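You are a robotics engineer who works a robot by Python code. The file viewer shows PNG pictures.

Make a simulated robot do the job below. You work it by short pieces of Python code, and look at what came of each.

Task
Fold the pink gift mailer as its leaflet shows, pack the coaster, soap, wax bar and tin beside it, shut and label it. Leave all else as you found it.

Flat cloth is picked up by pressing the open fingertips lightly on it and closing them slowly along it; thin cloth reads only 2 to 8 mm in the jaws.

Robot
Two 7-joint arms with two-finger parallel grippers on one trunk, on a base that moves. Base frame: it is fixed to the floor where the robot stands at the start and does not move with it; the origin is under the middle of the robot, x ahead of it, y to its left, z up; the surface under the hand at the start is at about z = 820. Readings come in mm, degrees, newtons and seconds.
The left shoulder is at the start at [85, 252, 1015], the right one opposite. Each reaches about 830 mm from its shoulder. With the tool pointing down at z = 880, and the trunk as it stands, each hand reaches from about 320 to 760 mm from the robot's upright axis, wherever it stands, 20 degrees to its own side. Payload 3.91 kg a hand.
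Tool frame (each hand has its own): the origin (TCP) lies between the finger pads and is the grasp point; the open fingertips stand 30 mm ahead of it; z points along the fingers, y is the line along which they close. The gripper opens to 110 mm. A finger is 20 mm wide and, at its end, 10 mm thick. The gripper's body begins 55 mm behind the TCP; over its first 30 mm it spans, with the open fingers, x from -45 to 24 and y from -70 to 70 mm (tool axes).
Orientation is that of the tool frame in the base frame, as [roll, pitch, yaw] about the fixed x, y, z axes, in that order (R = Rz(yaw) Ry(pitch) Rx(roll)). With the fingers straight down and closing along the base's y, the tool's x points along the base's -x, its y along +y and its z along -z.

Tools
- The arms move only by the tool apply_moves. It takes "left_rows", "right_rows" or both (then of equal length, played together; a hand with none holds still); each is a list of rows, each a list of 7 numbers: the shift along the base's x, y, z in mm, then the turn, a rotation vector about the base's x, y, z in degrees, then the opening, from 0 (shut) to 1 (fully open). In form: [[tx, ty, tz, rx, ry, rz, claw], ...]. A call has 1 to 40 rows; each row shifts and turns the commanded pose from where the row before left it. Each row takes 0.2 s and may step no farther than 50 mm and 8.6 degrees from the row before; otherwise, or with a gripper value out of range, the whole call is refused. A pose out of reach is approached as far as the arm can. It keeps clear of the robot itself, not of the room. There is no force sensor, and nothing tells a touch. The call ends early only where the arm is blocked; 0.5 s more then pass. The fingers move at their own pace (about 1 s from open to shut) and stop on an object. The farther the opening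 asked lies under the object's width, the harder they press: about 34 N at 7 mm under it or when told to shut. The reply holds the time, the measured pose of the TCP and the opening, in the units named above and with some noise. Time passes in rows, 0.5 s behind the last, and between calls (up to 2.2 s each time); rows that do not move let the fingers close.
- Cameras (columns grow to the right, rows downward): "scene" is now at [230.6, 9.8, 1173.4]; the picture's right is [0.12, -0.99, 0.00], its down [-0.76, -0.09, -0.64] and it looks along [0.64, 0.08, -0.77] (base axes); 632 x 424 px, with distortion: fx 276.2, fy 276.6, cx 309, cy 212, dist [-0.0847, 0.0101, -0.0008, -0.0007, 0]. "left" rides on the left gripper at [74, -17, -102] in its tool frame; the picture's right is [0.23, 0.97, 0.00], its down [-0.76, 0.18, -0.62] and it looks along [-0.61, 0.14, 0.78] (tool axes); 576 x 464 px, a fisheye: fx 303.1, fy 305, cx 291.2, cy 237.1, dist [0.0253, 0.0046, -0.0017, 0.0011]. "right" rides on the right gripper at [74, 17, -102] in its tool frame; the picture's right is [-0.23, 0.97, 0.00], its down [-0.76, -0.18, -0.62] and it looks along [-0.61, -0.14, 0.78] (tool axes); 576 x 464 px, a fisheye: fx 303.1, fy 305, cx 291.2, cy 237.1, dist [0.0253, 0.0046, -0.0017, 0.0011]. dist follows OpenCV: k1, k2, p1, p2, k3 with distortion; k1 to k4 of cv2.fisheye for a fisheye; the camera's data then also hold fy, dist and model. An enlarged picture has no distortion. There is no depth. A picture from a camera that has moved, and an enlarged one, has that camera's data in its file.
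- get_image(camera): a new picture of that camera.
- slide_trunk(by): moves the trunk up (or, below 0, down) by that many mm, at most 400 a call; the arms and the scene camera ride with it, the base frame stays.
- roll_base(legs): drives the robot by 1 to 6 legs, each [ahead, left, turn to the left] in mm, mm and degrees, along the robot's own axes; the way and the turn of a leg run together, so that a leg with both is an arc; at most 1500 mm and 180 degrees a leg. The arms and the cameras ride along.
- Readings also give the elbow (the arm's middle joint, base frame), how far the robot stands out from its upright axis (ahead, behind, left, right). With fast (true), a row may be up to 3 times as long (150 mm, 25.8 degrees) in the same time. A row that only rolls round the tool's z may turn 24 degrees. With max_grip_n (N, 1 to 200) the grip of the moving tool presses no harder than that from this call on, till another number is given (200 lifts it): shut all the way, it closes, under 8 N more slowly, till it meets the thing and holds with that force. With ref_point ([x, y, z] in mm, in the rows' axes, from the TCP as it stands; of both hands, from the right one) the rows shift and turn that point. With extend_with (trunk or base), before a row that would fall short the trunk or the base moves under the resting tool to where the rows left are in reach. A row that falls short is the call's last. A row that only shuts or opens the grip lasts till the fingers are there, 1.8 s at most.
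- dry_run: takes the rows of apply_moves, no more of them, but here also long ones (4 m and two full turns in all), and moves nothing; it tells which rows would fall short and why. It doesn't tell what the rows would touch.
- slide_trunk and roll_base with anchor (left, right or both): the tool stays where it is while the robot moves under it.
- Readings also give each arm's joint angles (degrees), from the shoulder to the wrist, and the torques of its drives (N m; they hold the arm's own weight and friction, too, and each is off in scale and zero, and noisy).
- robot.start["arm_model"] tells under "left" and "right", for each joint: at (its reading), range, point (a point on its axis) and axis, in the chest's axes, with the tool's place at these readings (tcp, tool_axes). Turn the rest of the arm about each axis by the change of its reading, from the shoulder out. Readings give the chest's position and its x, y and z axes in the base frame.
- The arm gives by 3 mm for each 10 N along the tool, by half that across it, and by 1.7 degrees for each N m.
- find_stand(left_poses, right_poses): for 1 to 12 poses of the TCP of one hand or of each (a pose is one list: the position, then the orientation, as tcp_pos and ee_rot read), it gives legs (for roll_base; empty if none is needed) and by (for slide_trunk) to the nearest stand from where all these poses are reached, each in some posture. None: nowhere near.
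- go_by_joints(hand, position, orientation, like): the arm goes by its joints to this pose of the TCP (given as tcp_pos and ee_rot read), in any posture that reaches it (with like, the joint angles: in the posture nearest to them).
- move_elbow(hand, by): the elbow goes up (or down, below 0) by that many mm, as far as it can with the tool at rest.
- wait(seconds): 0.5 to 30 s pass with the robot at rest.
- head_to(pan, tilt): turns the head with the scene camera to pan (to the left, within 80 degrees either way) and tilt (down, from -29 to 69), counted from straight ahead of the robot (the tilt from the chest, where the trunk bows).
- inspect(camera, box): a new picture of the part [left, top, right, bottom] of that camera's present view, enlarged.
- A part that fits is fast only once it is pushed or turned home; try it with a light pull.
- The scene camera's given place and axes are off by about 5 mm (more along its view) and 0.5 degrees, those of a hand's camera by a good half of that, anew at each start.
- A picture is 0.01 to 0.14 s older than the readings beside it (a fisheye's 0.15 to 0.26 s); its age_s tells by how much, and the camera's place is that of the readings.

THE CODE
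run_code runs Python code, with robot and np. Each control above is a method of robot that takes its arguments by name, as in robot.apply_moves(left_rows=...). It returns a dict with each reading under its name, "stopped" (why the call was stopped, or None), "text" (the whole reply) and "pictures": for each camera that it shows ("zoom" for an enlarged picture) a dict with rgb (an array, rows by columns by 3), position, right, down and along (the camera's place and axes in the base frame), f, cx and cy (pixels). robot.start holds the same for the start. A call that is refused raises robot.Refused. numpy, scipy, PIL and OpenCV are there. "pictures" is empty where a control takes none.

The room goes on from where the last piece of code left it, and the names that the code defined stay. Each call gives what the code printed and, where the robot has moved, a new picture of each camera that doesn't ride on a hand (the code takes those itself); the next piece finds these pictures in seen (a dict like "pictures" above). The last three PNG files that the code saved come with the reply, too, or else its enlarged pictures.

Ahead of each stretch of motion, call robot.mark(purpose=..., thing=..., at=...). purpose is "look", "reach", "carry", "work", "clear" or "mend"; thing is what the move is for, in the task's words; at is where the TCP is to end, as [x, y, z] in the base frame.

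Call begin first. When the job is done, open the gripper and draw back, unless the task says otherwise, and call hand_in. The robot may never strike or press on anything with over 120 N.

Request:
begin()

```text
The code runs in /workdir/runs/start0.
time: 0.0
left_tcp_pos: [434.1, 246.2, 1015.4]
left_ee_rot: [180.0, 0.0, -180.0]
left_gripper_width: 110.2
left_joint angles: [134.4, 51.0, -66.2, 114.6, 110.0, -115.2, 69.4]
left_joint torques: [13.37, -1.78, 6.72, -1.2, -0.12, 0.18, -0.02]
left_elbow: [311.5, 494.6, 1067.8]
right_tcp_pos: [411.4, -133.0, 960.5]
right_ee_rot: [-180.0, 0.1, -180.0]
right_gripper_width: 109.9
right_joint angles: [121.8, 32.5, -60.6, 120.1, 102.3, -115.2, 89.7]
right_joint torques: [15.95, 0.65, 6.99, -0.89, -0.12, -0.06, -0.25]
right_elbow: [381.9, -410.1, 1013.4]
trunk travel left (down, up): [-275.0, 239.0]
robot x, y, heading: [0.9, 2.6, 0.1]
stands out: [481.0, 319.0, 568.0, 483.0]
chest position: [67.3, 0.1, 1026.6]
chest axes: [[0.82, 0.0, -0.5723], [0.0, 1.0, 0.0], [0.5723, 0.0, 0.82]]
head pan, tilt: [7.1, 49.9]
at 0 s; pictures: scene
```

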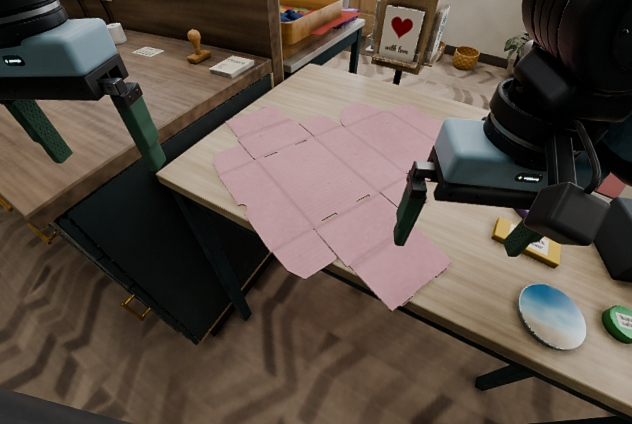

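```python
from PIL import Image
import cv2, json
print(robot.start.keys())
print(robot.start['text'])
print(robot.start['arm_model'])
def save(p,name,scale=1):
    im=Image.fromarray(np.asarray(p['rgb']).astype(np.uint8))
    if scale!=1: im=im.resize((int(im.width*scale),int(im.height*scale)),Image.LANCZOS)
    im.save(name)
P={}
for c in ['scene','left','right']:
    r=robot.get_image(camera=c)
    P[c]=r['pictures'][c]
    print({k:v for k,v in P[c].items() if k!='rgb'})
    save(P[c],c+'.png',2)
```

```text
dict_keys(['stopped', 'text', 'time', 'left_tcp_pos', 'left_ee_rot', 'left_gripper_width', 'left_joint angles', 'left_joint torques', 'left_elbow', 'right_tcp_pos', 'right_ee_rot', 'right_gripper_width', 'right_joint angles', 'right_joint torques', 'right_elbow', 'trunk travel left (down, up)', 'robot x, y, heading', 'stands out', 'chest position', 'chest axes', 'head pan, tilt', 'pictures', 'arm_model'])
time: 0.0
left_tcp_pos: [434.1, 246.2, 1015.4]
left_ee_rot: [180.0, 0.0, -180.0]
left_gripper_width: 110.2
left_joint angles: [134.4, 51.0, -66.2, 114.6, 110.0, -115.2, 69.4]
left_joint torques: [13.37, -1.78, 6.72, -1.2, -0.12, 0.18, -0.02]
left_elbow: [311.5, 494.6, 1067.8]
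right_tcp_pos: [411.4, -133.0, 960.5]
right_ee_rot: [-180.0, 0.1, -180.0]
right_gripper_width: 109.9
right_joint angles: [121.8, 32.5, -60.6, 120.1, 102.3, -115.2, 89.7]
right_joint torques: [15.95, 0.65, 6.99, -0.89, -0.12, -0.06, -0.25]
right_elbow: [381.9, -410.1, 1013.4]
trunk travel left (down, up): [-275.0, 239.0]
robot x, y, heading: [0.9, 2.6, 0.1]
stands out: [481.0, 319.0, 568.0, 483.0]
chest position: [67.3, 0.1, 1026.6]
chest axes: [[0.82, 0.0, -0.5723], [0.0, 1.0, 0.0], [0.5723, 0.0, 0.82]]
head pan, tilt: [7.1, 49.9]
{'left': {'at': [134.4, 50.97, -66.19, 114.6, 109.97, -115.17, 69.44], 'range': [[-66.0, 170.0], [-23.0, 147.0], [-147.0, 147.0], [2.0, 144.0], [-164.0, 164.0], [-115.0, 115.0], [-172.0, 172.0]], 'point': [[20.0, 182.0, 0.0], [20.0, 252.0, 0.0], [64.9, 329.6, 44.0], [176.5, 493.2, 170.2], [193.3, 423.9, 244.2], [197.0, 247.0, 355.1], [228.5, 247.0, 310.0]], 'axis': [[0.0, -1.0, 0.0], [-0.6996, 0.0, 0.7145], [-0.4499, -0.7768, -0.4406], [0.8642, -0.2542, -0.4343], [-0.0176, 0.8472, -0.531], [-0.7678, -0.3516, -0.5356], [-0.5722, 0.0001, 0.8201]], 'slides': [False, False, False, False, False, False, False], 'tcp': [305.7, 246.9, 199.3], 'tool_axes': [[-0.8201, -0.0005, -0.5722], [-0.0003, 1.0, -0.0004], [0.5722, -0.0001, -0.8201]]}, 'right': {'at': [121.78, 32.47, -60.62, 120.07, 102.3, -115.17, 89.7], 'range': [[-66.0, 170.0], [-23.0, 147.0], [-147.0, 147.0], [2.0, 144.0], [-164.0, 164.0], [-115.0, 115.0], [-172.0, 172.0]], 'point': [[20.0, -182.0, 0.0], [20.0, -252.0, 0.0], [91.6, -305.6, 44.4], [262.9, -408.6, 167.8], [260.1, -322.5, 223.8], [210.2, -133.4, 297.3], [241.7, -133.4, 252.2]], 'axis': [[0.0, -1.0, 0.0], [0.5267, 0.0, -0.8501], [0.7172, -0.5368, 0.4444], [-0.6828, -0.4139, 0.602], [-0.2388, 0.9052, 0.3515], [0.8201, -0.0058, 0.5722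], [0.5722, -0.0004, -0.8201]], 'slides': [False, False, False, False, False, False, False], 'tcp': [318.9, -133.5, 141.4], 'tool_axes': [[-0.8201, 0.0005, -0.5722], [0.0007, 1.0, 0.0], [0.5722, -0.0004, -0.8201]]}}
{'position': array([ 230.6,    9.8, 1173.4]), 'right': array([ 0.1229, -0.9924,  0.    ]), 'down': array([-0.7593, -0.0941, -0.6439]), 'along': array([ 0.639 ,  0.0792, -0.7651]), 'f': 276.2, 'cx': 309.0, 'cy': 212.0, 'fy': 276.6, 'dist': array([-0.0847,  0.0101, -0.0008, -0.0007,  0.    ]), 'model': 'radial', 'age_s': 0.132}
{'position': array([ 359.2,  230. , 1118. ]), 'right': array([-2.282e-01,  9.736e-01, -3.000e-04]), 'down': array([0.7621, 0.1789, 0.6222]), 'along': array([ 0.6058,  0.1418, -0.7829]), 'f': 303.1, 'cx': 291.2, 'cy': 237.1, 'fy': 305.0, 'dist': array([ 0.0253,  0.0046, -0.0017,  0.0011]), 'model': 'fisheye', 'age_s': 0.194}
{'position': array([ 336.4, -117.7, 1062.1]), 'right': array([2.277e-01, 9.737e-01, 3.000e-04]), 'down': array([ 0.7617, -0.1783,  0.623 ]), 'along': array([ 0.6067, -0.1416, -0.7823]), 'f': 303.1, 'cx': 291.2, 'cy': 237.1, 'fy': 305.0, 'dist': array([ 0.0253,  0.0046, -0.0017,  0.0011]), 'model': 'fisheye', 'age_s': 0.243}
at 0 s; pictures: scene.png, left.png, right.png
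```

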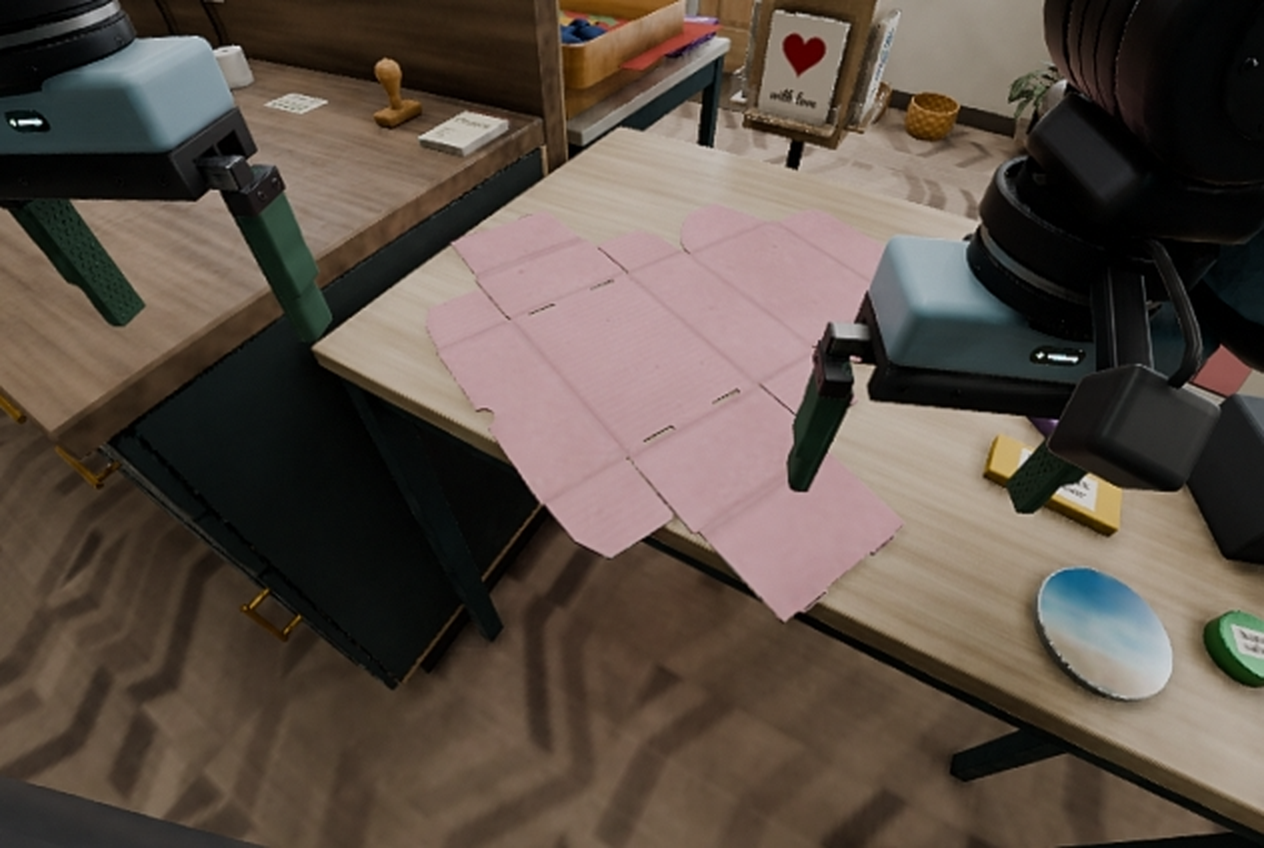

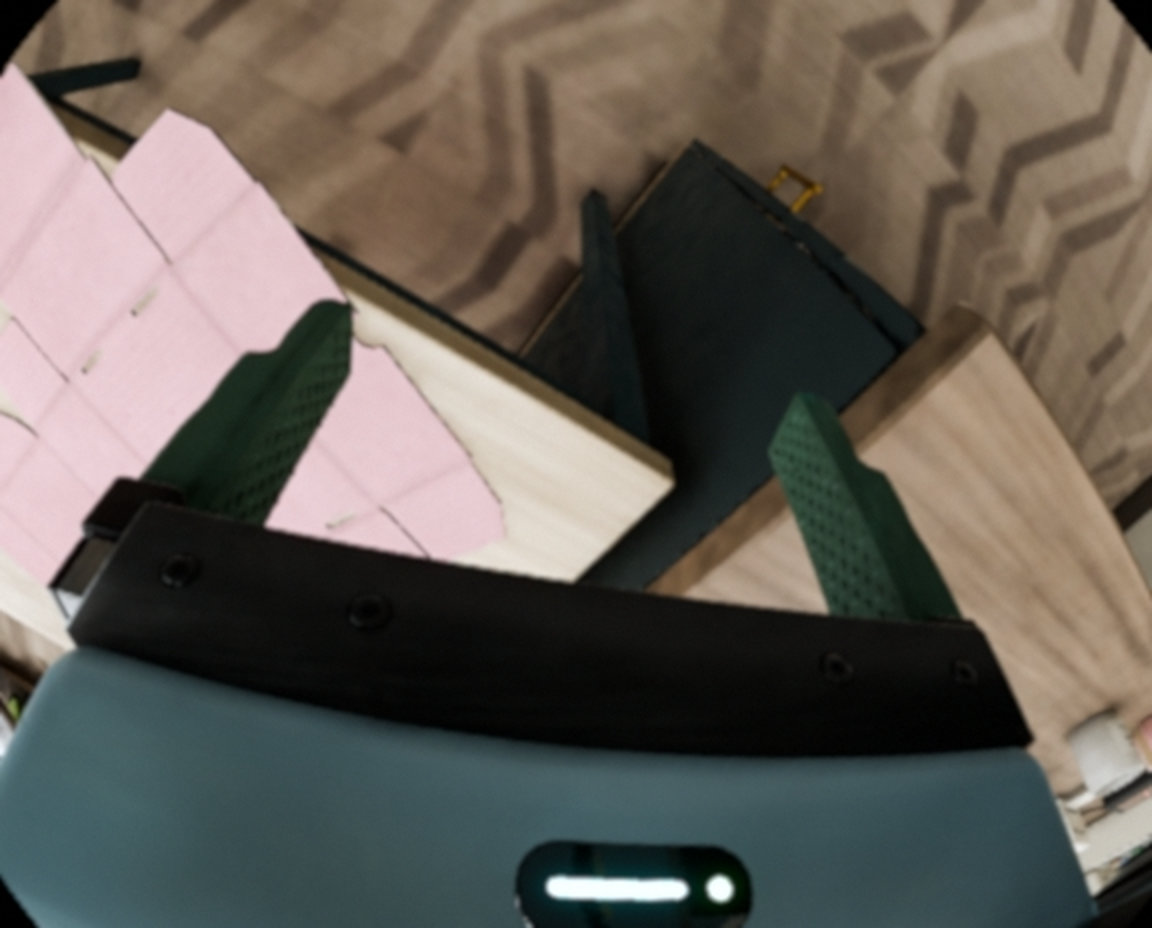

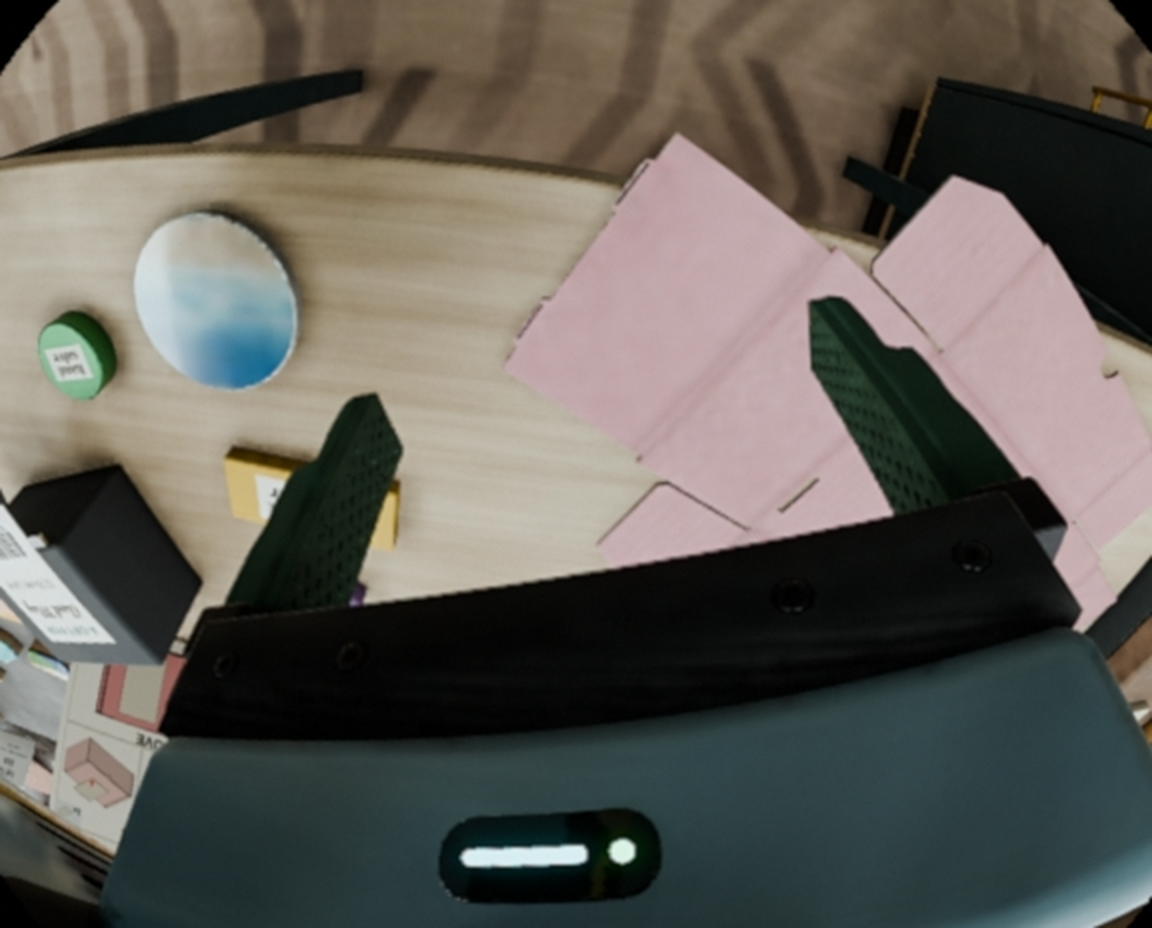

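```python
P0=P
robot.mark(purpose="look", thing="leaflet", at=[411,-133,960])
r=robot.head_to(pan=-42,tilt=42)
print(r['text'])
P1=robot.get_image(camera='scene')['pictures']['scene']
save(P1,'scene.png',2)
```

```text
time: 1.6
left_tcp_pos: [434.1, 246.3, 1015.4]
left_ee_rot: [180.0, 0.0, -180.0]
left_gripper_width: 110.2
left_joint angles: [134.4, 51.0, -66.2, 114.6, 110.0, -115.2, 69.4]
left_joint torques: [13.17, -1.9, 6.67, -1.04, -0.12, 0.14, -0.03]
left_elbow: [311.5, 494.6, 1067.8]
right_tcp_pos: [411.4, -133.0, 960.5]
right_ee_rot: [-180.0, 0.1, -180.0]
right_gripper_width: 109.9
right_joint angles: [121.8, 32.5, -60.6, 120.1, 102.3, -115.2, 89.7]
right_joint torques: [16.17, 0.65, 7.17, -0.93, -0.14, -0.07, -0.24]
right_elbow: [381.9, -410.1, 1013.4]
trunk travel left (down, up): [-275.0, 239.0]
robot x, y, heading: [0.9, 2.6, 0.1]
stands out: [481.0, 319.0, 568.0, 483.0]
chest position: [67.3, 0.1, 1026.6]
chest axes: [[0.82, 0.0, -0.5723], [0.0, 1.0, 0.0], [0.5723, 0.0, 0.82]]
head pan, tilt: [-41.9, 42.0]
at 2 s; pictures: scene, scene.png
```

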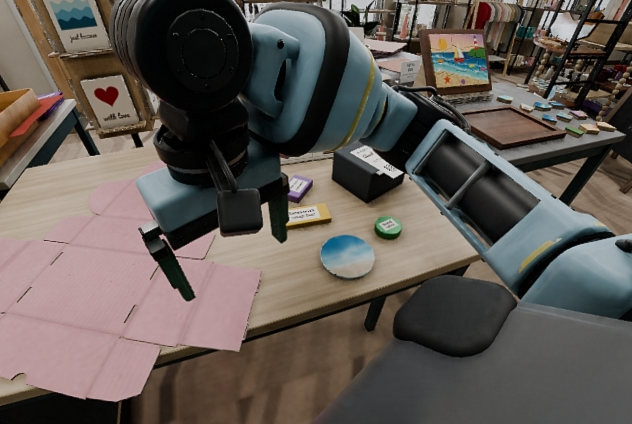

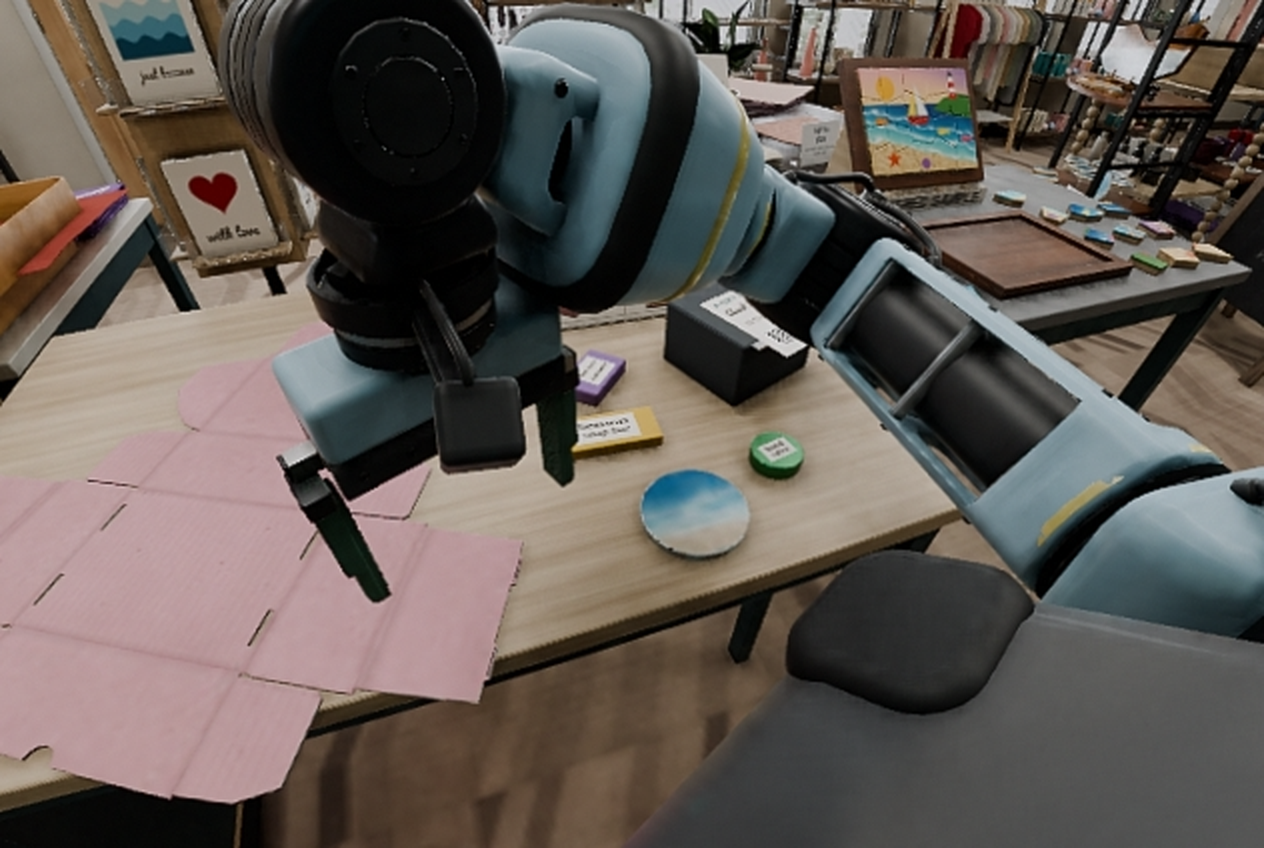

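```python
from scipy.spatial.transform import Rotation as Rot
def Kmat(p): return np.array([[p['f'],0,p['cx']],[0,p.get('fy',p['f']),p['cy']],[0,0,1.]])
def Rc(p): return np.array([p['right'],p['down'],p['along']],float)  # rows
def proj(p,X):
    X=np.atleast_2d(np.asarray(X,float))
    c=(X-np.asarray(p['position']))@Rc(p).T
    m=p.get('model'); fx=p['f']; fy=p.get('fy',fx)
    if m=='fisheye':
        r=np.hypot(c[:,0],c[:,1]); th=np.arctan2(r,c[:,2]); k=p['dist']
        td=th*(1+k[0]*th**2+k[1]*th**4+k[2]*th**6+k[3]*th**8)
        s=td/np.maximum(r,1e-9); x=c[:,0]*s; y=c[:,1]*s
    else:
        z=np.where(c[:,2]>1e-3,c[:,2],1e-3)
        x=c[:,0]/z; y=c[:,1]/z
        if m=='radial' :
            k1,k2,p1,p2,k3=p['dist']; r2=x*x+y*y
            bad=r2>3.5
            d=1+k1*r2+k2*r2**2+k3*r2**3
            x,y=x*d+2*p1*x*y+p2*(r2+2*x*x), y*d+p1*(r2+2*y*y)+2*p2*x*y
            x=np.where(bad,1e3,x)
    return np.stack([fx*x+p['cx'],fy*y+p['cy']],1)
def ray(p,uv):
    uv=np.atleast_2d(np.asarray(uv,float)); m=p.get('model')
    if m=='fisheye':
        x=(uv[:,0]-p['cx'])/p['f']; y=(uv[:,1]-p['cy'])/p.get('fy',p['f']); td=np.hypot(x,y); th=td.copy(); k=p['dist']
        for _ in range(20):
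            th=td/(1+k[0]*th**2+k[1]*th**4+k[2]*th**6+k[3]*th**8)
        s=np.sin(th)/np.maximum(td,1e-9); c=np.stack([x*s,y*s,np.cos(th)],1)
    else:
        if m=='radial':
            n=cv2.undistortPointsIter(uv.reshape(-1,1,2),Kmat(p),np.asarray(p['dist'],float),None,None,(3,100,1e-9)).reshape(-1,2)
        else:
            n=np.stack([(uv[:,0]-p['cx'])/p['f'],(uv[:,1]-p['cy'])/p.get('fy',p['f'])],1)
        c=np.c_[n,np.ones(len(n))]; c/=np.linalg.norm(c,axis=1)[:,None]
    return c@Rc(p)
def onz(p,uv,z):
    d=ray(p,uv); o=np.asarray(p['position'],float); t=(z-o[2])/d[:,2]
    return o+d*t[:,None]
def tri(obs):
    A=np.zeros((3,3)); b=np.zeros(3)
    for p,uv in obs:
        d=ray(p,uv)[0]; M=np.eye(3)-np.outer(d,d); A+=M; b+=M@np.asarray(p['position'])
    X=np.linalg.solve(A,b)
    return X,[np.round(proj(p,X)[0]-np.asarray(uv),1) for p,uv in obs]
def ortho(p,x0,x1,y0,y1,z,s=1.5,grid=50):
    # picture: up=+x, left=+y
    H=int((x1-x0)*s); W=int((y1-y0)*s)
    yy,xx=np.meshgrid(y1-np.arange(W)/s, x1-np.arange(H)/s)
    uv=proj(p,np.stack([xx.ravel(),yy.ravel(),np.full(xx.size,z)],1)).reshape(H,W,2).astype(np.float32)
    im=cv2.remap(np.asarray(p['rgb']).astype(np.uint8),uv[...,0],uv[...,1],cv2.INTER_CUBIC)
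    im=np.ascontiguousarray(im)
    if grid:
        for x in range(int(np.ceil(x0/grid)*grid),int(x1),grid):
            v=int((x1-x)*s); cv2.putText(im,str(x),(2,v-2),0,0.4,(255,255,0),1)
            for y in range(int(np.ceil(y0/grid)*grid),int(y1),grid):
                cv2.drawMarker(im,(int((y1-y)*s),v),(0,255,255),cv2.MARKER_CROSS,6,1)
        for y in range(int(np.ceil(y0/grid)*grid),int(y1),grid):
            cv2.putText(im,str(y),(int((y1-y)*s)-10,12),0,0.4,(255,255,0),1)
    return im
Image.fromarray(ortho(P0['scene'],200,950,-700,350,820,1.2)).save('a.png')
Image.fromarray(ortho(P1,200,950,-700,350,820,1.2)).save('b.png')
Image.fromarray(ortho(P0['right'],200,950,-700,350,820,1.2)).save('c.png')
```

```text
at 2 s; pictures: a.png, b.png, c.png
```

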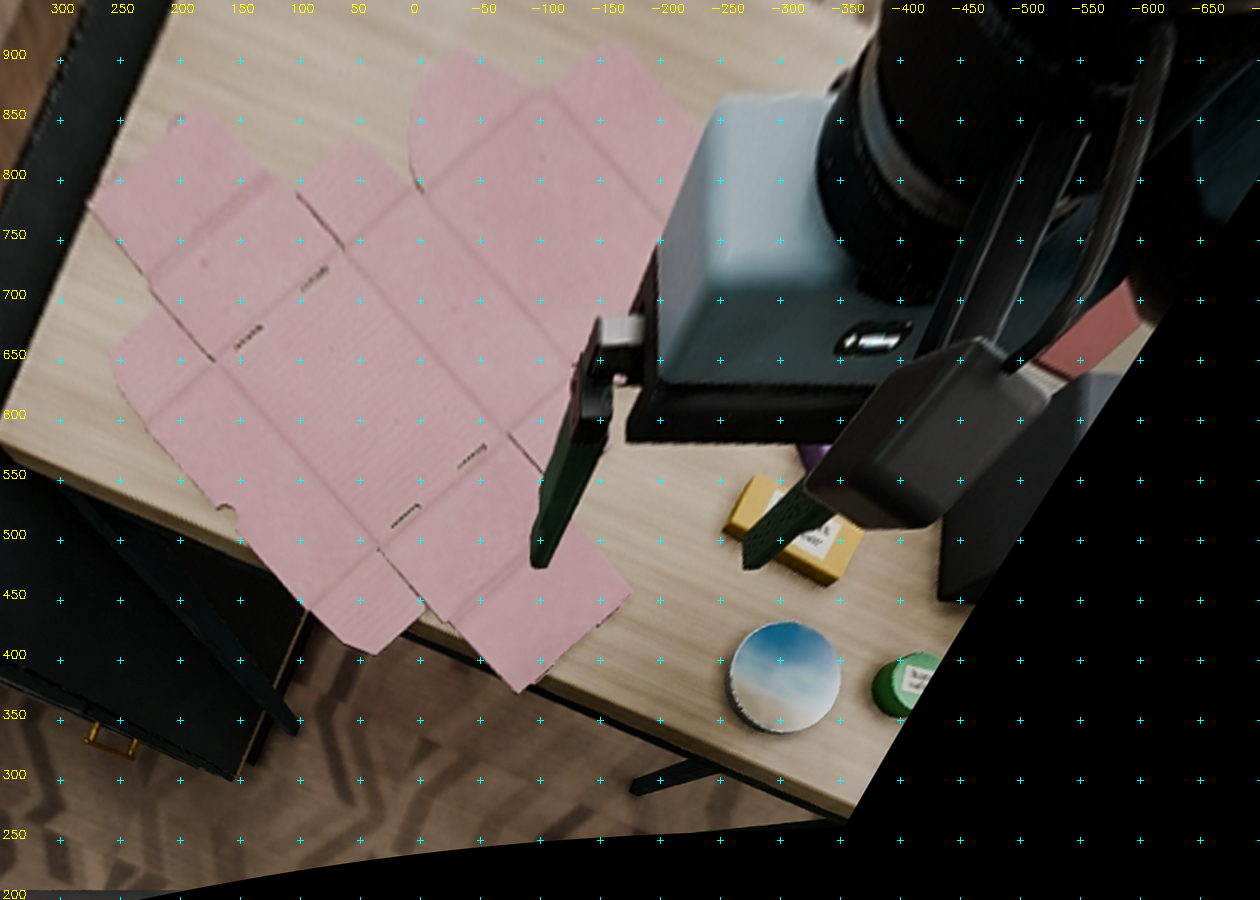

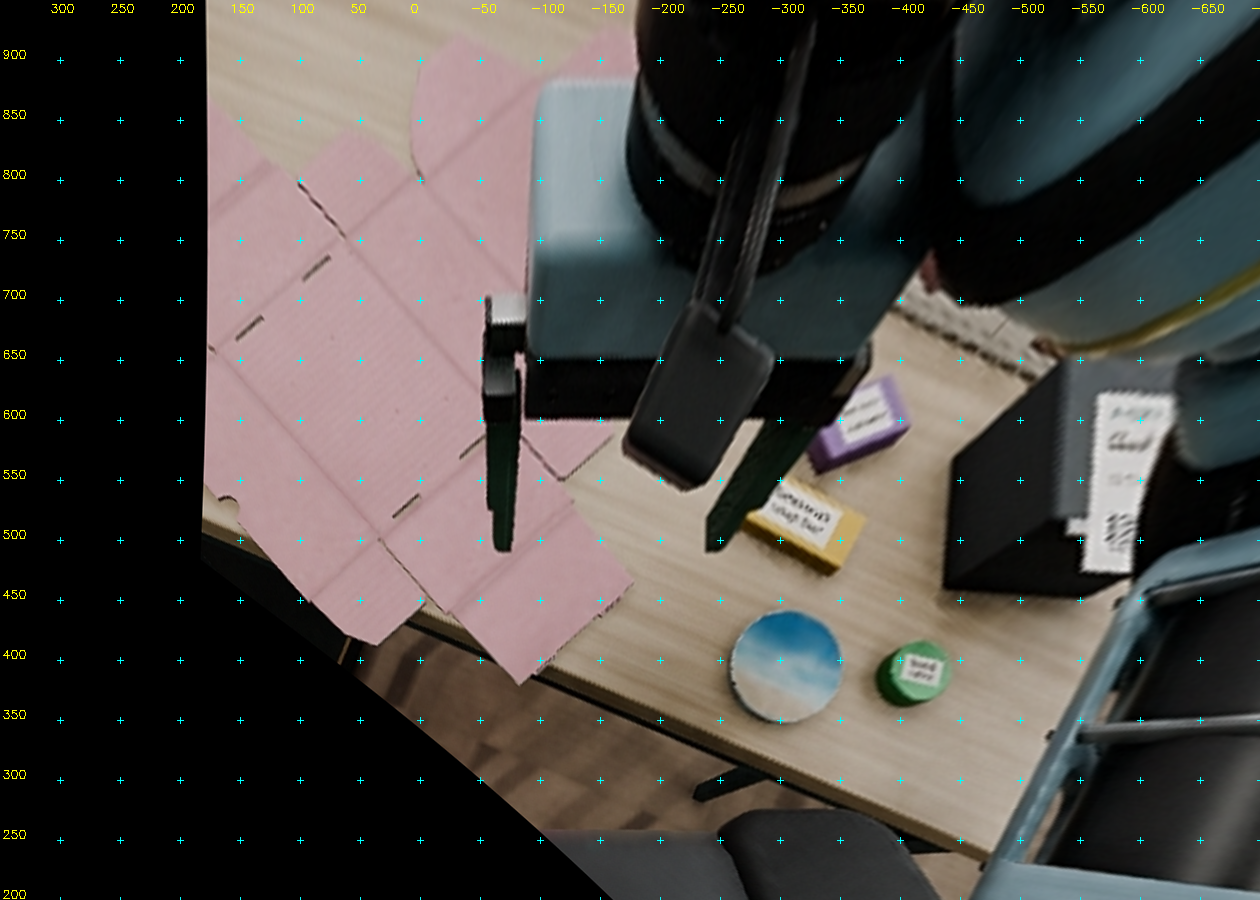

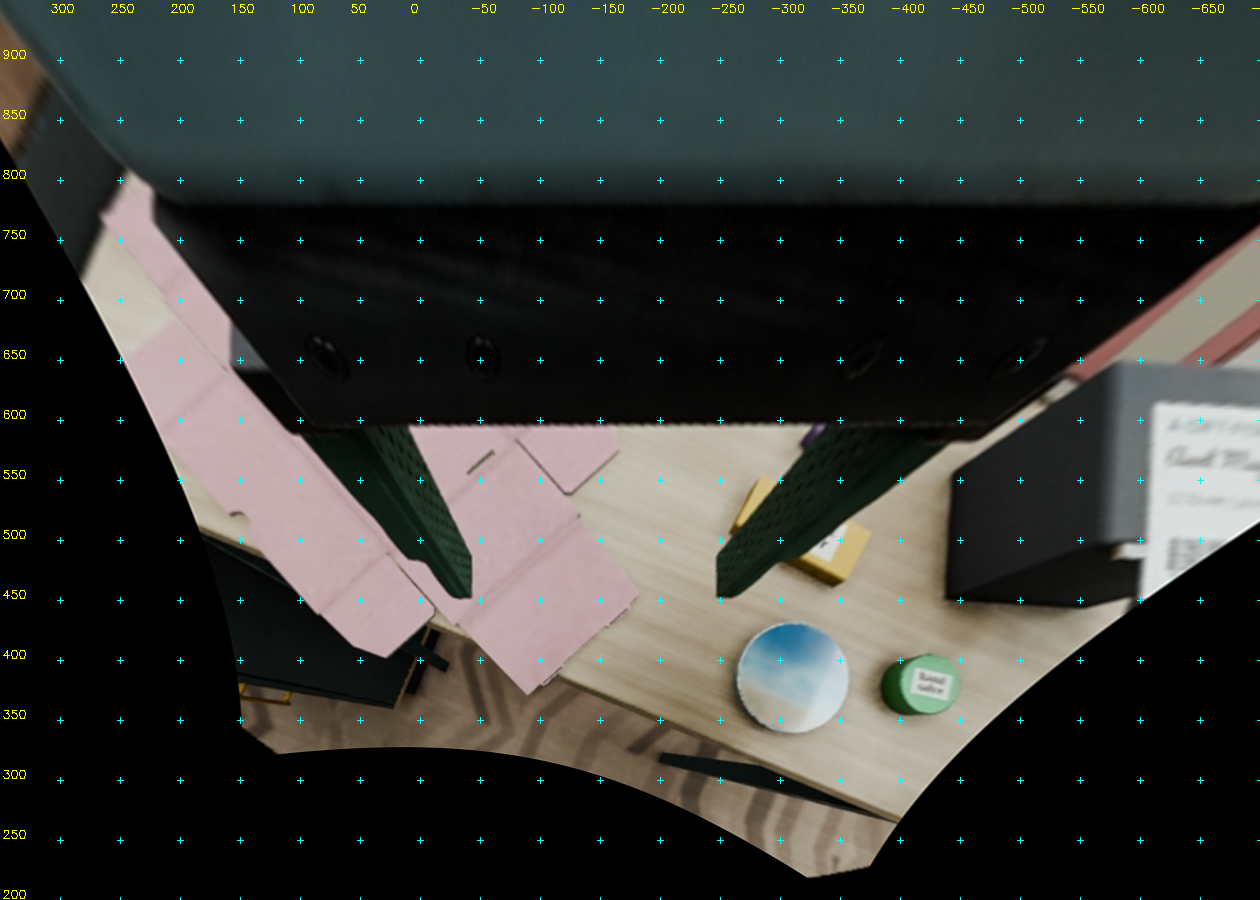

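```python
AM=robot.start['arm_model']
S={}
def upd(r):
    for k,v in r.items():
        if k not in('pictures','text','arm_model'): S[k]=v
    return r
upd(r)
def Rof(e): return Rot.from_euler('xyz',e,degrees=True).as_matrix()
def eul(R): return Rot.from_matrix(R).as_euler('xyz',degrees=True)
def Rv(axis,deg): 
    a=np.asarray(axis,float); return Rot.from_rotvec(a/np.linalg.norm(a)*np.radians(deg)).as_matrix()
def Rz(d): return Rv([0,0,1],d)
CMD={h:[np.array(S[h+'_tcp_pos'],float),Rof(S[h+'_ee_rot']),1.0] for h in('left','right')}
def meas(h): return np.array(S[h+'_tcp_pos'],float),Rof(S[h+'_ee_rot'])
def fk(h,q,chest=None):
    m=AM[h]; R=np.eye(3); t=np.zeros(3); pts=[]; axs=[]
    for i in range(7):
        p=np.array(m['point'][i]); a=np.array(m['axis'][i]); a=a/np.linalg.norm(a)
        pts.append(R@p+t); axs.append(R@a)
        Ri=Rot.from_rotvec(a*np.radians(q[i]-m['at'][i])).as_matrix()
        t=R@(p-Ri@p)+t; R=R@Ri
    tcp=R@np.array(m['tcp'])+t; Rt=R@np.array(m['tool_axes']).T
    cp,ca=chest if chest is not None else (np.array(S['chest position']),np.array(S['chest axes']).T)
    return cp+ca@tcp, ca@Rt, np.array([cp+ca@p for p in pts]), np.array([ca@a for a in axs])
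for h in('left','right'):
    p,R,pts,ax=fk(h,S[h+'_joint angles']); print(p.round(1),eul(R).round(1)); print(pts.round(0))
def seg(p0,R0,g0,p1,R1,g1,n=None,v=40,w=8):
    d=np.asarray(p1,float)-p0; rv=Rot.from_matrix(R1@R0.T).as_rotvec(degrees=True)
    if n is None: n=max(1,int(np.ceil(np.linalg.norm(d)/v)),int(np.ceil(np.linalg.norm(rv)/w)))
    return [list(d/n)+list(rv/n)+[float(g0+(g1-g0)*(i+1)/n)] for i in range(n)]
DOWN=Rof([180,0,180])
rows=seg(*CMD['right'],[300,-440,1000],Rz(-23)@DOWN,1.0)
print(robot.dry_run(right_rows=rows)['text'])
print(onz(P0['scene'],[[198,344],[248,319],[478,387]],0), onz(P0['scene'],[[28,222]],820))
```

```text
[ 431.9  247.2 1015. ] [ 1.8e+02 -1.0e-01 -1.8e+02]
[[  84.  182. 1015.]
 [  84.  252. 1015.]
 [ 146.  330. 1026.]
 [ 309.  493. 1065.]
 [ 365.  424. 1116.]
 [ 432.  247. 1205.]
 [ 432.  247. 1150.]]
[ 409.7 -133.7  960.2] [-180.    0.  180.]
[[  84. -182. 1015.]
 [  84. -252. 1015.]
 [ 168. -306. 1011.]
 [ 379. -409. 1014.]
 [ 409. -323. 1061.]
 [ 410. -133. 1150.]
 [ 410. -134. 1095.]]
right hand would fall short: row 8, 9 (row 8: joint 1, 6 at its end (1 is at the shoulder); short by 11.0 mm and 1.0 degrees; another posture of the arm reaches the last pose; with extend_with the robot looks for a place from which the rows are in reach)
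[[ 460.9100847   491.96440816    0.        ]
 [ 590.41655023  315.08449394    0.        ]
 [ 428.36567231 -612.58932715    0.        ]] [[440.95772413 537.5903241  820.        ]]
at 2 s; pictures: scene
```

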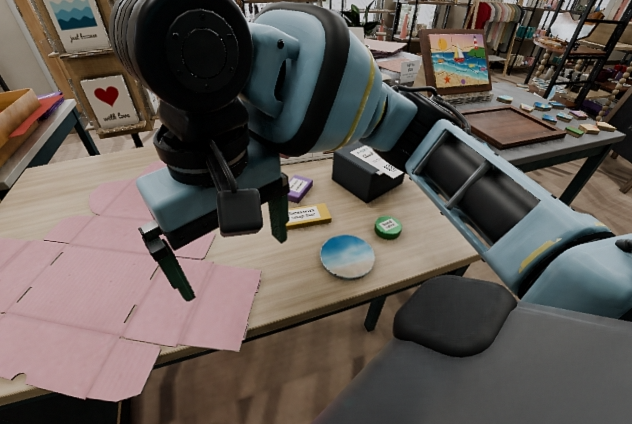

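```python
tgt=[310,-500,965]; Rt=Rz(-30)@Rv([0,1,0],-10)@DOWN
rows=seg(*CMD['right'],tgt,Rt,1.0,v=45)
d=robot.dry_run(right_rows=rows); print(d['text'], d.keys())
```

```text
every row is in reach dict_keys(['stopped', 'text', 'every row is in reach', 'pictures'])
at 2 s; pictures: scene
```

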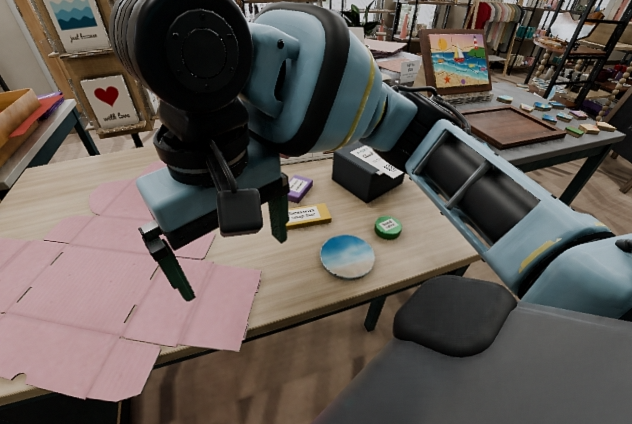

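```python
def apply(L=None,Rr=None,**kw):
    a={}
    if L is not None: a['left_rows']=[[float(x) for x in r] for r in L]
    if Rr is not None: a['right_rows']=[[float(x) for x in r] for r in Rr]
    r=upd(robot.apply_moves(**a,**kw))
    for h,rows in(('left',L),('right',Rr)):
        if rows is None: continue
        for w in rows:
            CMD[h][0]=CMD[h][0]+np.array(w[:3]); CMD[h][1]=Rot.from_rotvec(w[3:6],degrees=True).as_matrix()@CMD[h][1]; CMD[h][2]=w[6]
    if r['stopped']: print('STOPPED',r['stopped']); 
    for h in('left','right'):
        p,R=meas(h)
        print(h,'tcp',p,'rot',S[h+'_ee_rot'],'w',S[h+'_gripper_width'],'err',(p-CMD[h][0]).round(1),round(np.degrees(Rot.from_matrix(R@CMD[h][1].T).magnitude()),1),'q',S[h+'_joint angles'])
    return r
robot.mark(purpose="look", thing="leaflet", at=tgt)
r=apply(Rr=rows); print(r['text'])
P2=robot.get_image(camera='scene')['pictures']['scene']; save(P2,'scene.png',2)
P2r=robot.get_image(camera='right')['pictures']['right']; save(P2r,'right.png',2)
```

```text
left tcp [ 434.1  246.2 1015.2] rot [180.0, 0.0, -180.0] w 110.2 err [ 0.  -0.1 -0.2] 0.0 q [134.1, 51.0, -66.3, 114.7, 109.8, -115.0, 69.4]
right tcp [ 310.5 -501.   963.6] rot [-179.9, 9.9, 150.2] w 109.9 err [ 0.5 -1.  -1.4] 0.2 q [121.2, 107.4, -59.5, 128.5, 100.1, -104.2, 51.9]
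time: 3.8
left_tcp_pos: [434.1, 246.2, 1015.2]
left_ee_rot: [180.0, 0.0, -180.0]
left_gripper_width: 110.2
left_joint angles: [134.1, 51.0, -66.3, 114.7, 109.8, -115.0, 69.4]
left_joint torques: [14.07, -1.44, 6.79, -1.47, -0.08, 0.06, -0.02]
left_elbow: [309.1, 495.3, 1067.0]
right_tcp_pos: [310.5, -501.0, 963.6]
right_ee_rot: [-179.9, 9.9, 150.2]
right_gripper_width: 109.9
right_joint angles: [121.2, 107.4, -59.5, 128.5, 100.1, -104.2, 51.9]
right_joint torques: [2.41, 1.27, 6.82, -1.32, -0.32, -0.03, -0.22]
right_elbow: [11.0, -577.9, 1035.6]
right joints allow a turn about the tool's z of: [120.0, -220.0]
trunk travel left (down, up): [-275.0, 239.0]
robot x, y, heading: [0.9, 2.6, 0.1]
stands out: [481.0, 319.0, 568.0, 646.0]
chest position: [68.2, -0.1, 1027.4]
chest axes: [[0.8209, 0.0, -0.5711], [-0.0001, 1.0, -0.0001], [0.5711, 0.0001, 0.8209]]
head pan, tilt: [-42.0, 41.9]
at 4 s; pictures: scene, scene.png, right.png
```

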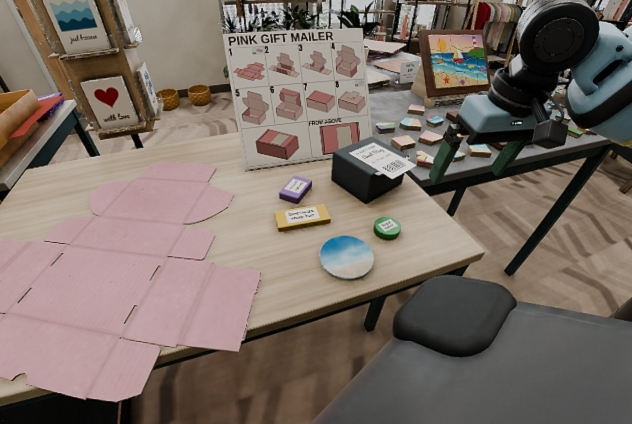

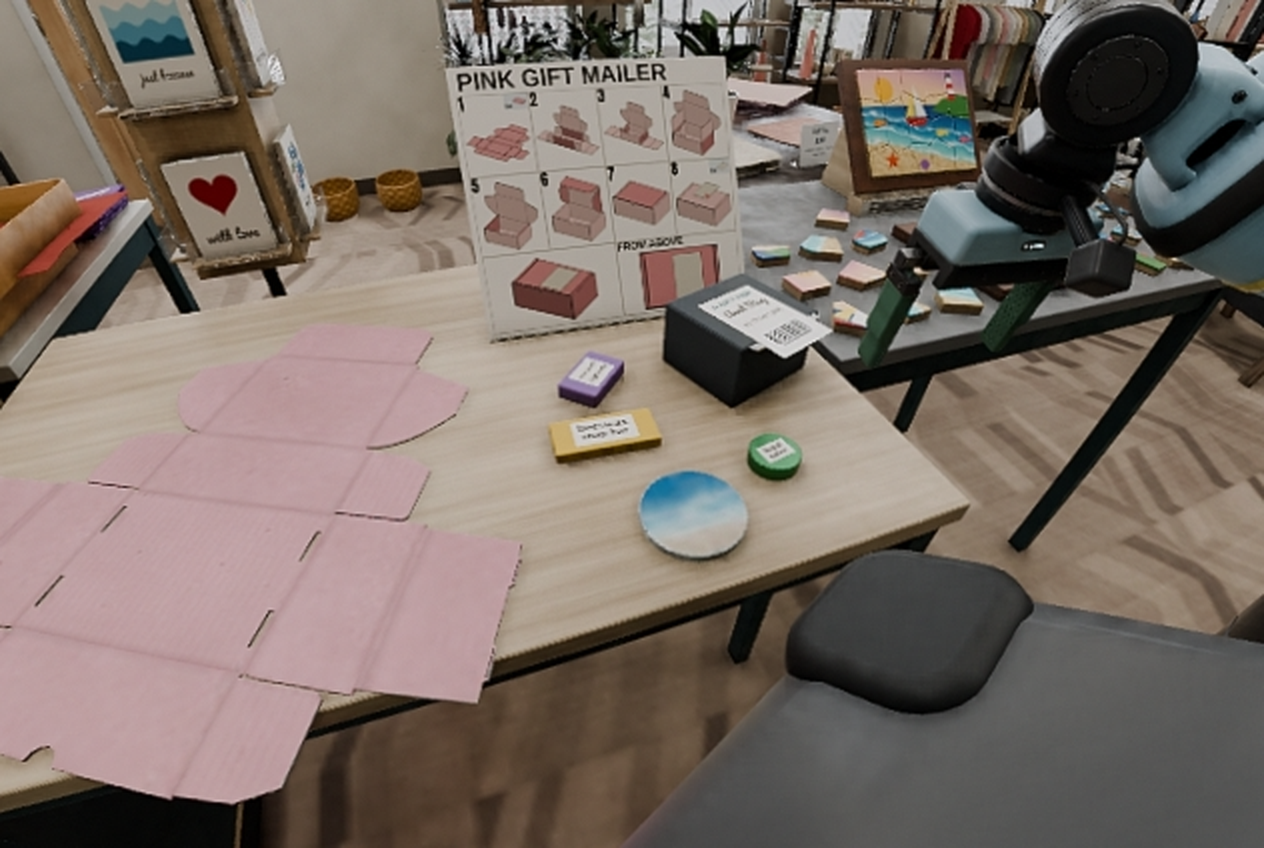

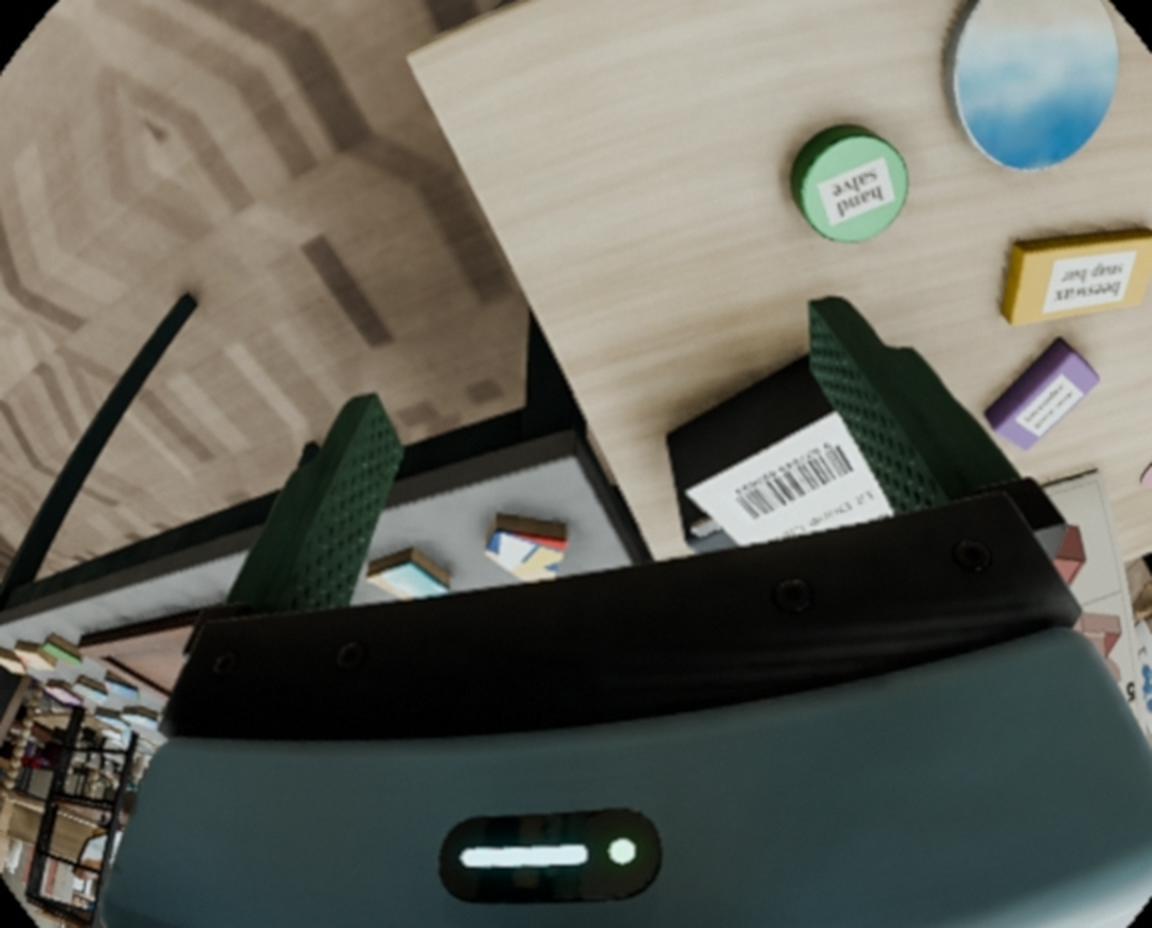

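```python
def zoom(box,name=None,cam='scene',scale=1):
    z=robot.inspect(camera=cam,box=[int(b) for b in box])['pictures']['zoom']
    if name: save(z,name,scale)
    return z
z=zoom([215,22,380,175],'a.png',scale=2); print({k:v for k,v in z.items() if k!='rgb'}, z['rgb'].shape)
z=zoom([222,38,302,92],'b.png',scale=2)
z=zoom([292,36,372,90],'c.png',scale=2)
```

```text
{'position': array([ 215.5,  -57.6, 1186.5]), 'right': array([-6.685e-01, -7.437e-01,  1.000e-04]), 'down': array([-0.4971,  0.4468, -0.7438]), 'along': array([ 0.5531, -0.4973, -0.6684]), 'f': 716.9, 'cx': 347.2, 'cy': 517.4, 'age_s': 0.115} (421, 632, 3)
at 4 s; pictures: a.png, b.png, c.png
```

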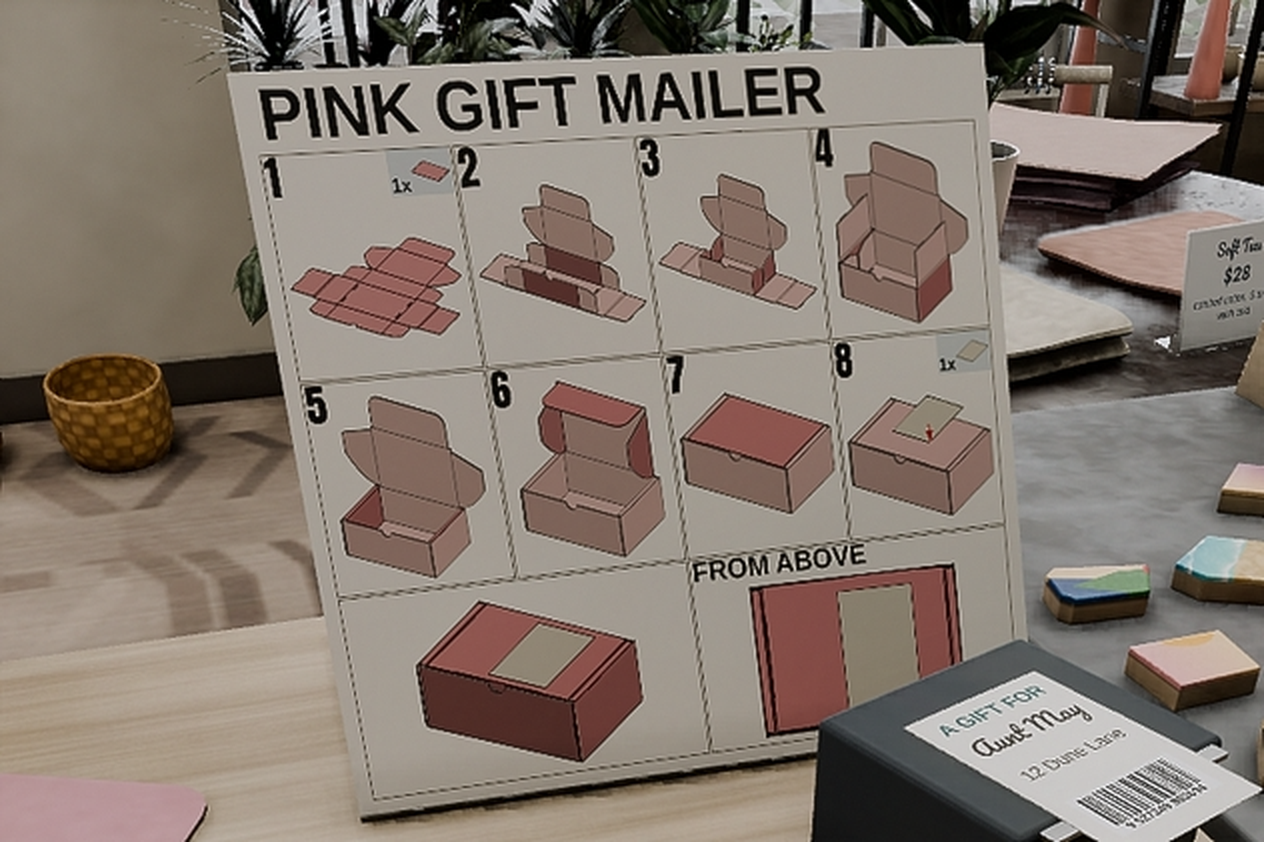

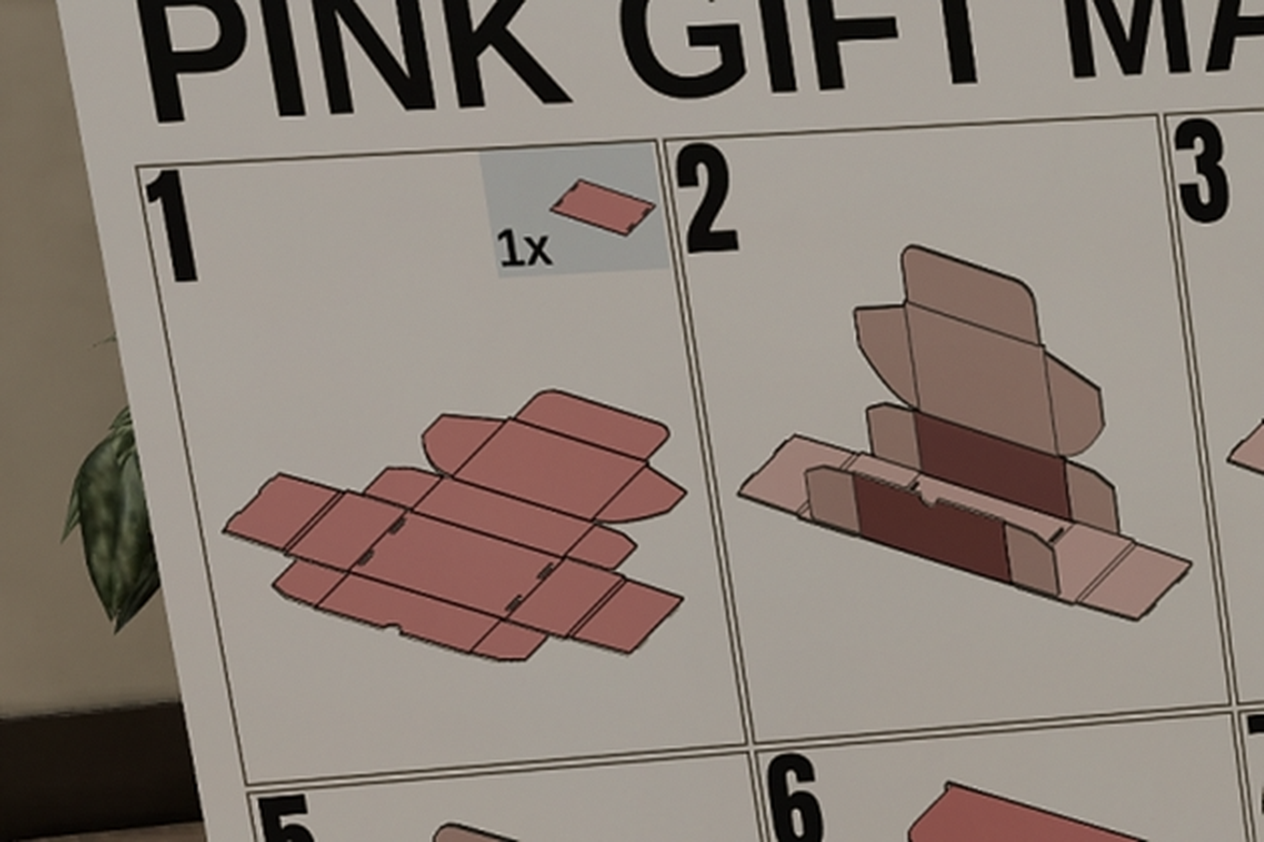

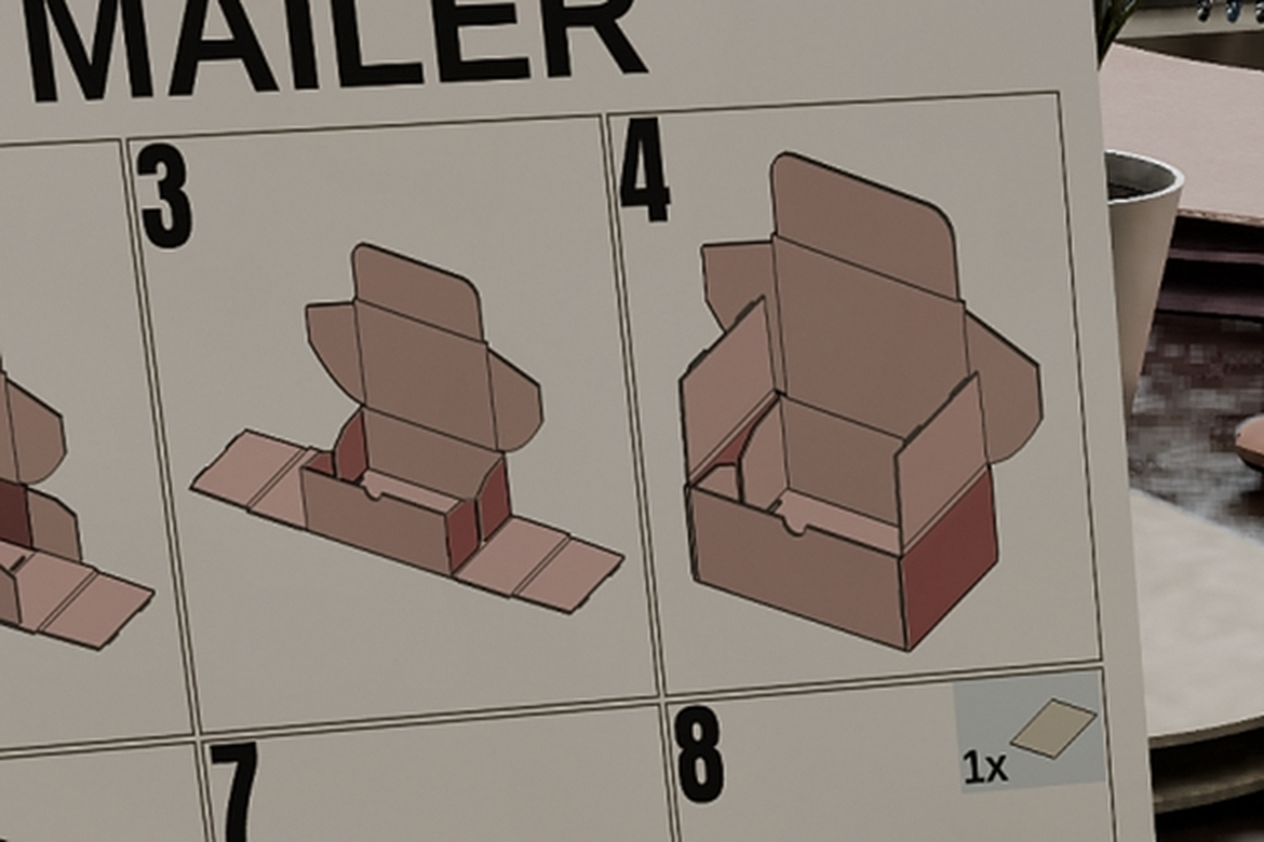

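```python
z=zoom([228,80,308,134],'a.png',scale=2)
z=zoom([296,74,376,128],'b.png',scale=2)
z=zoom([240,112,380,175],'c.png',scale=2)
```

```text
at 4 s; pictures: a.png, b.png, c.png
```

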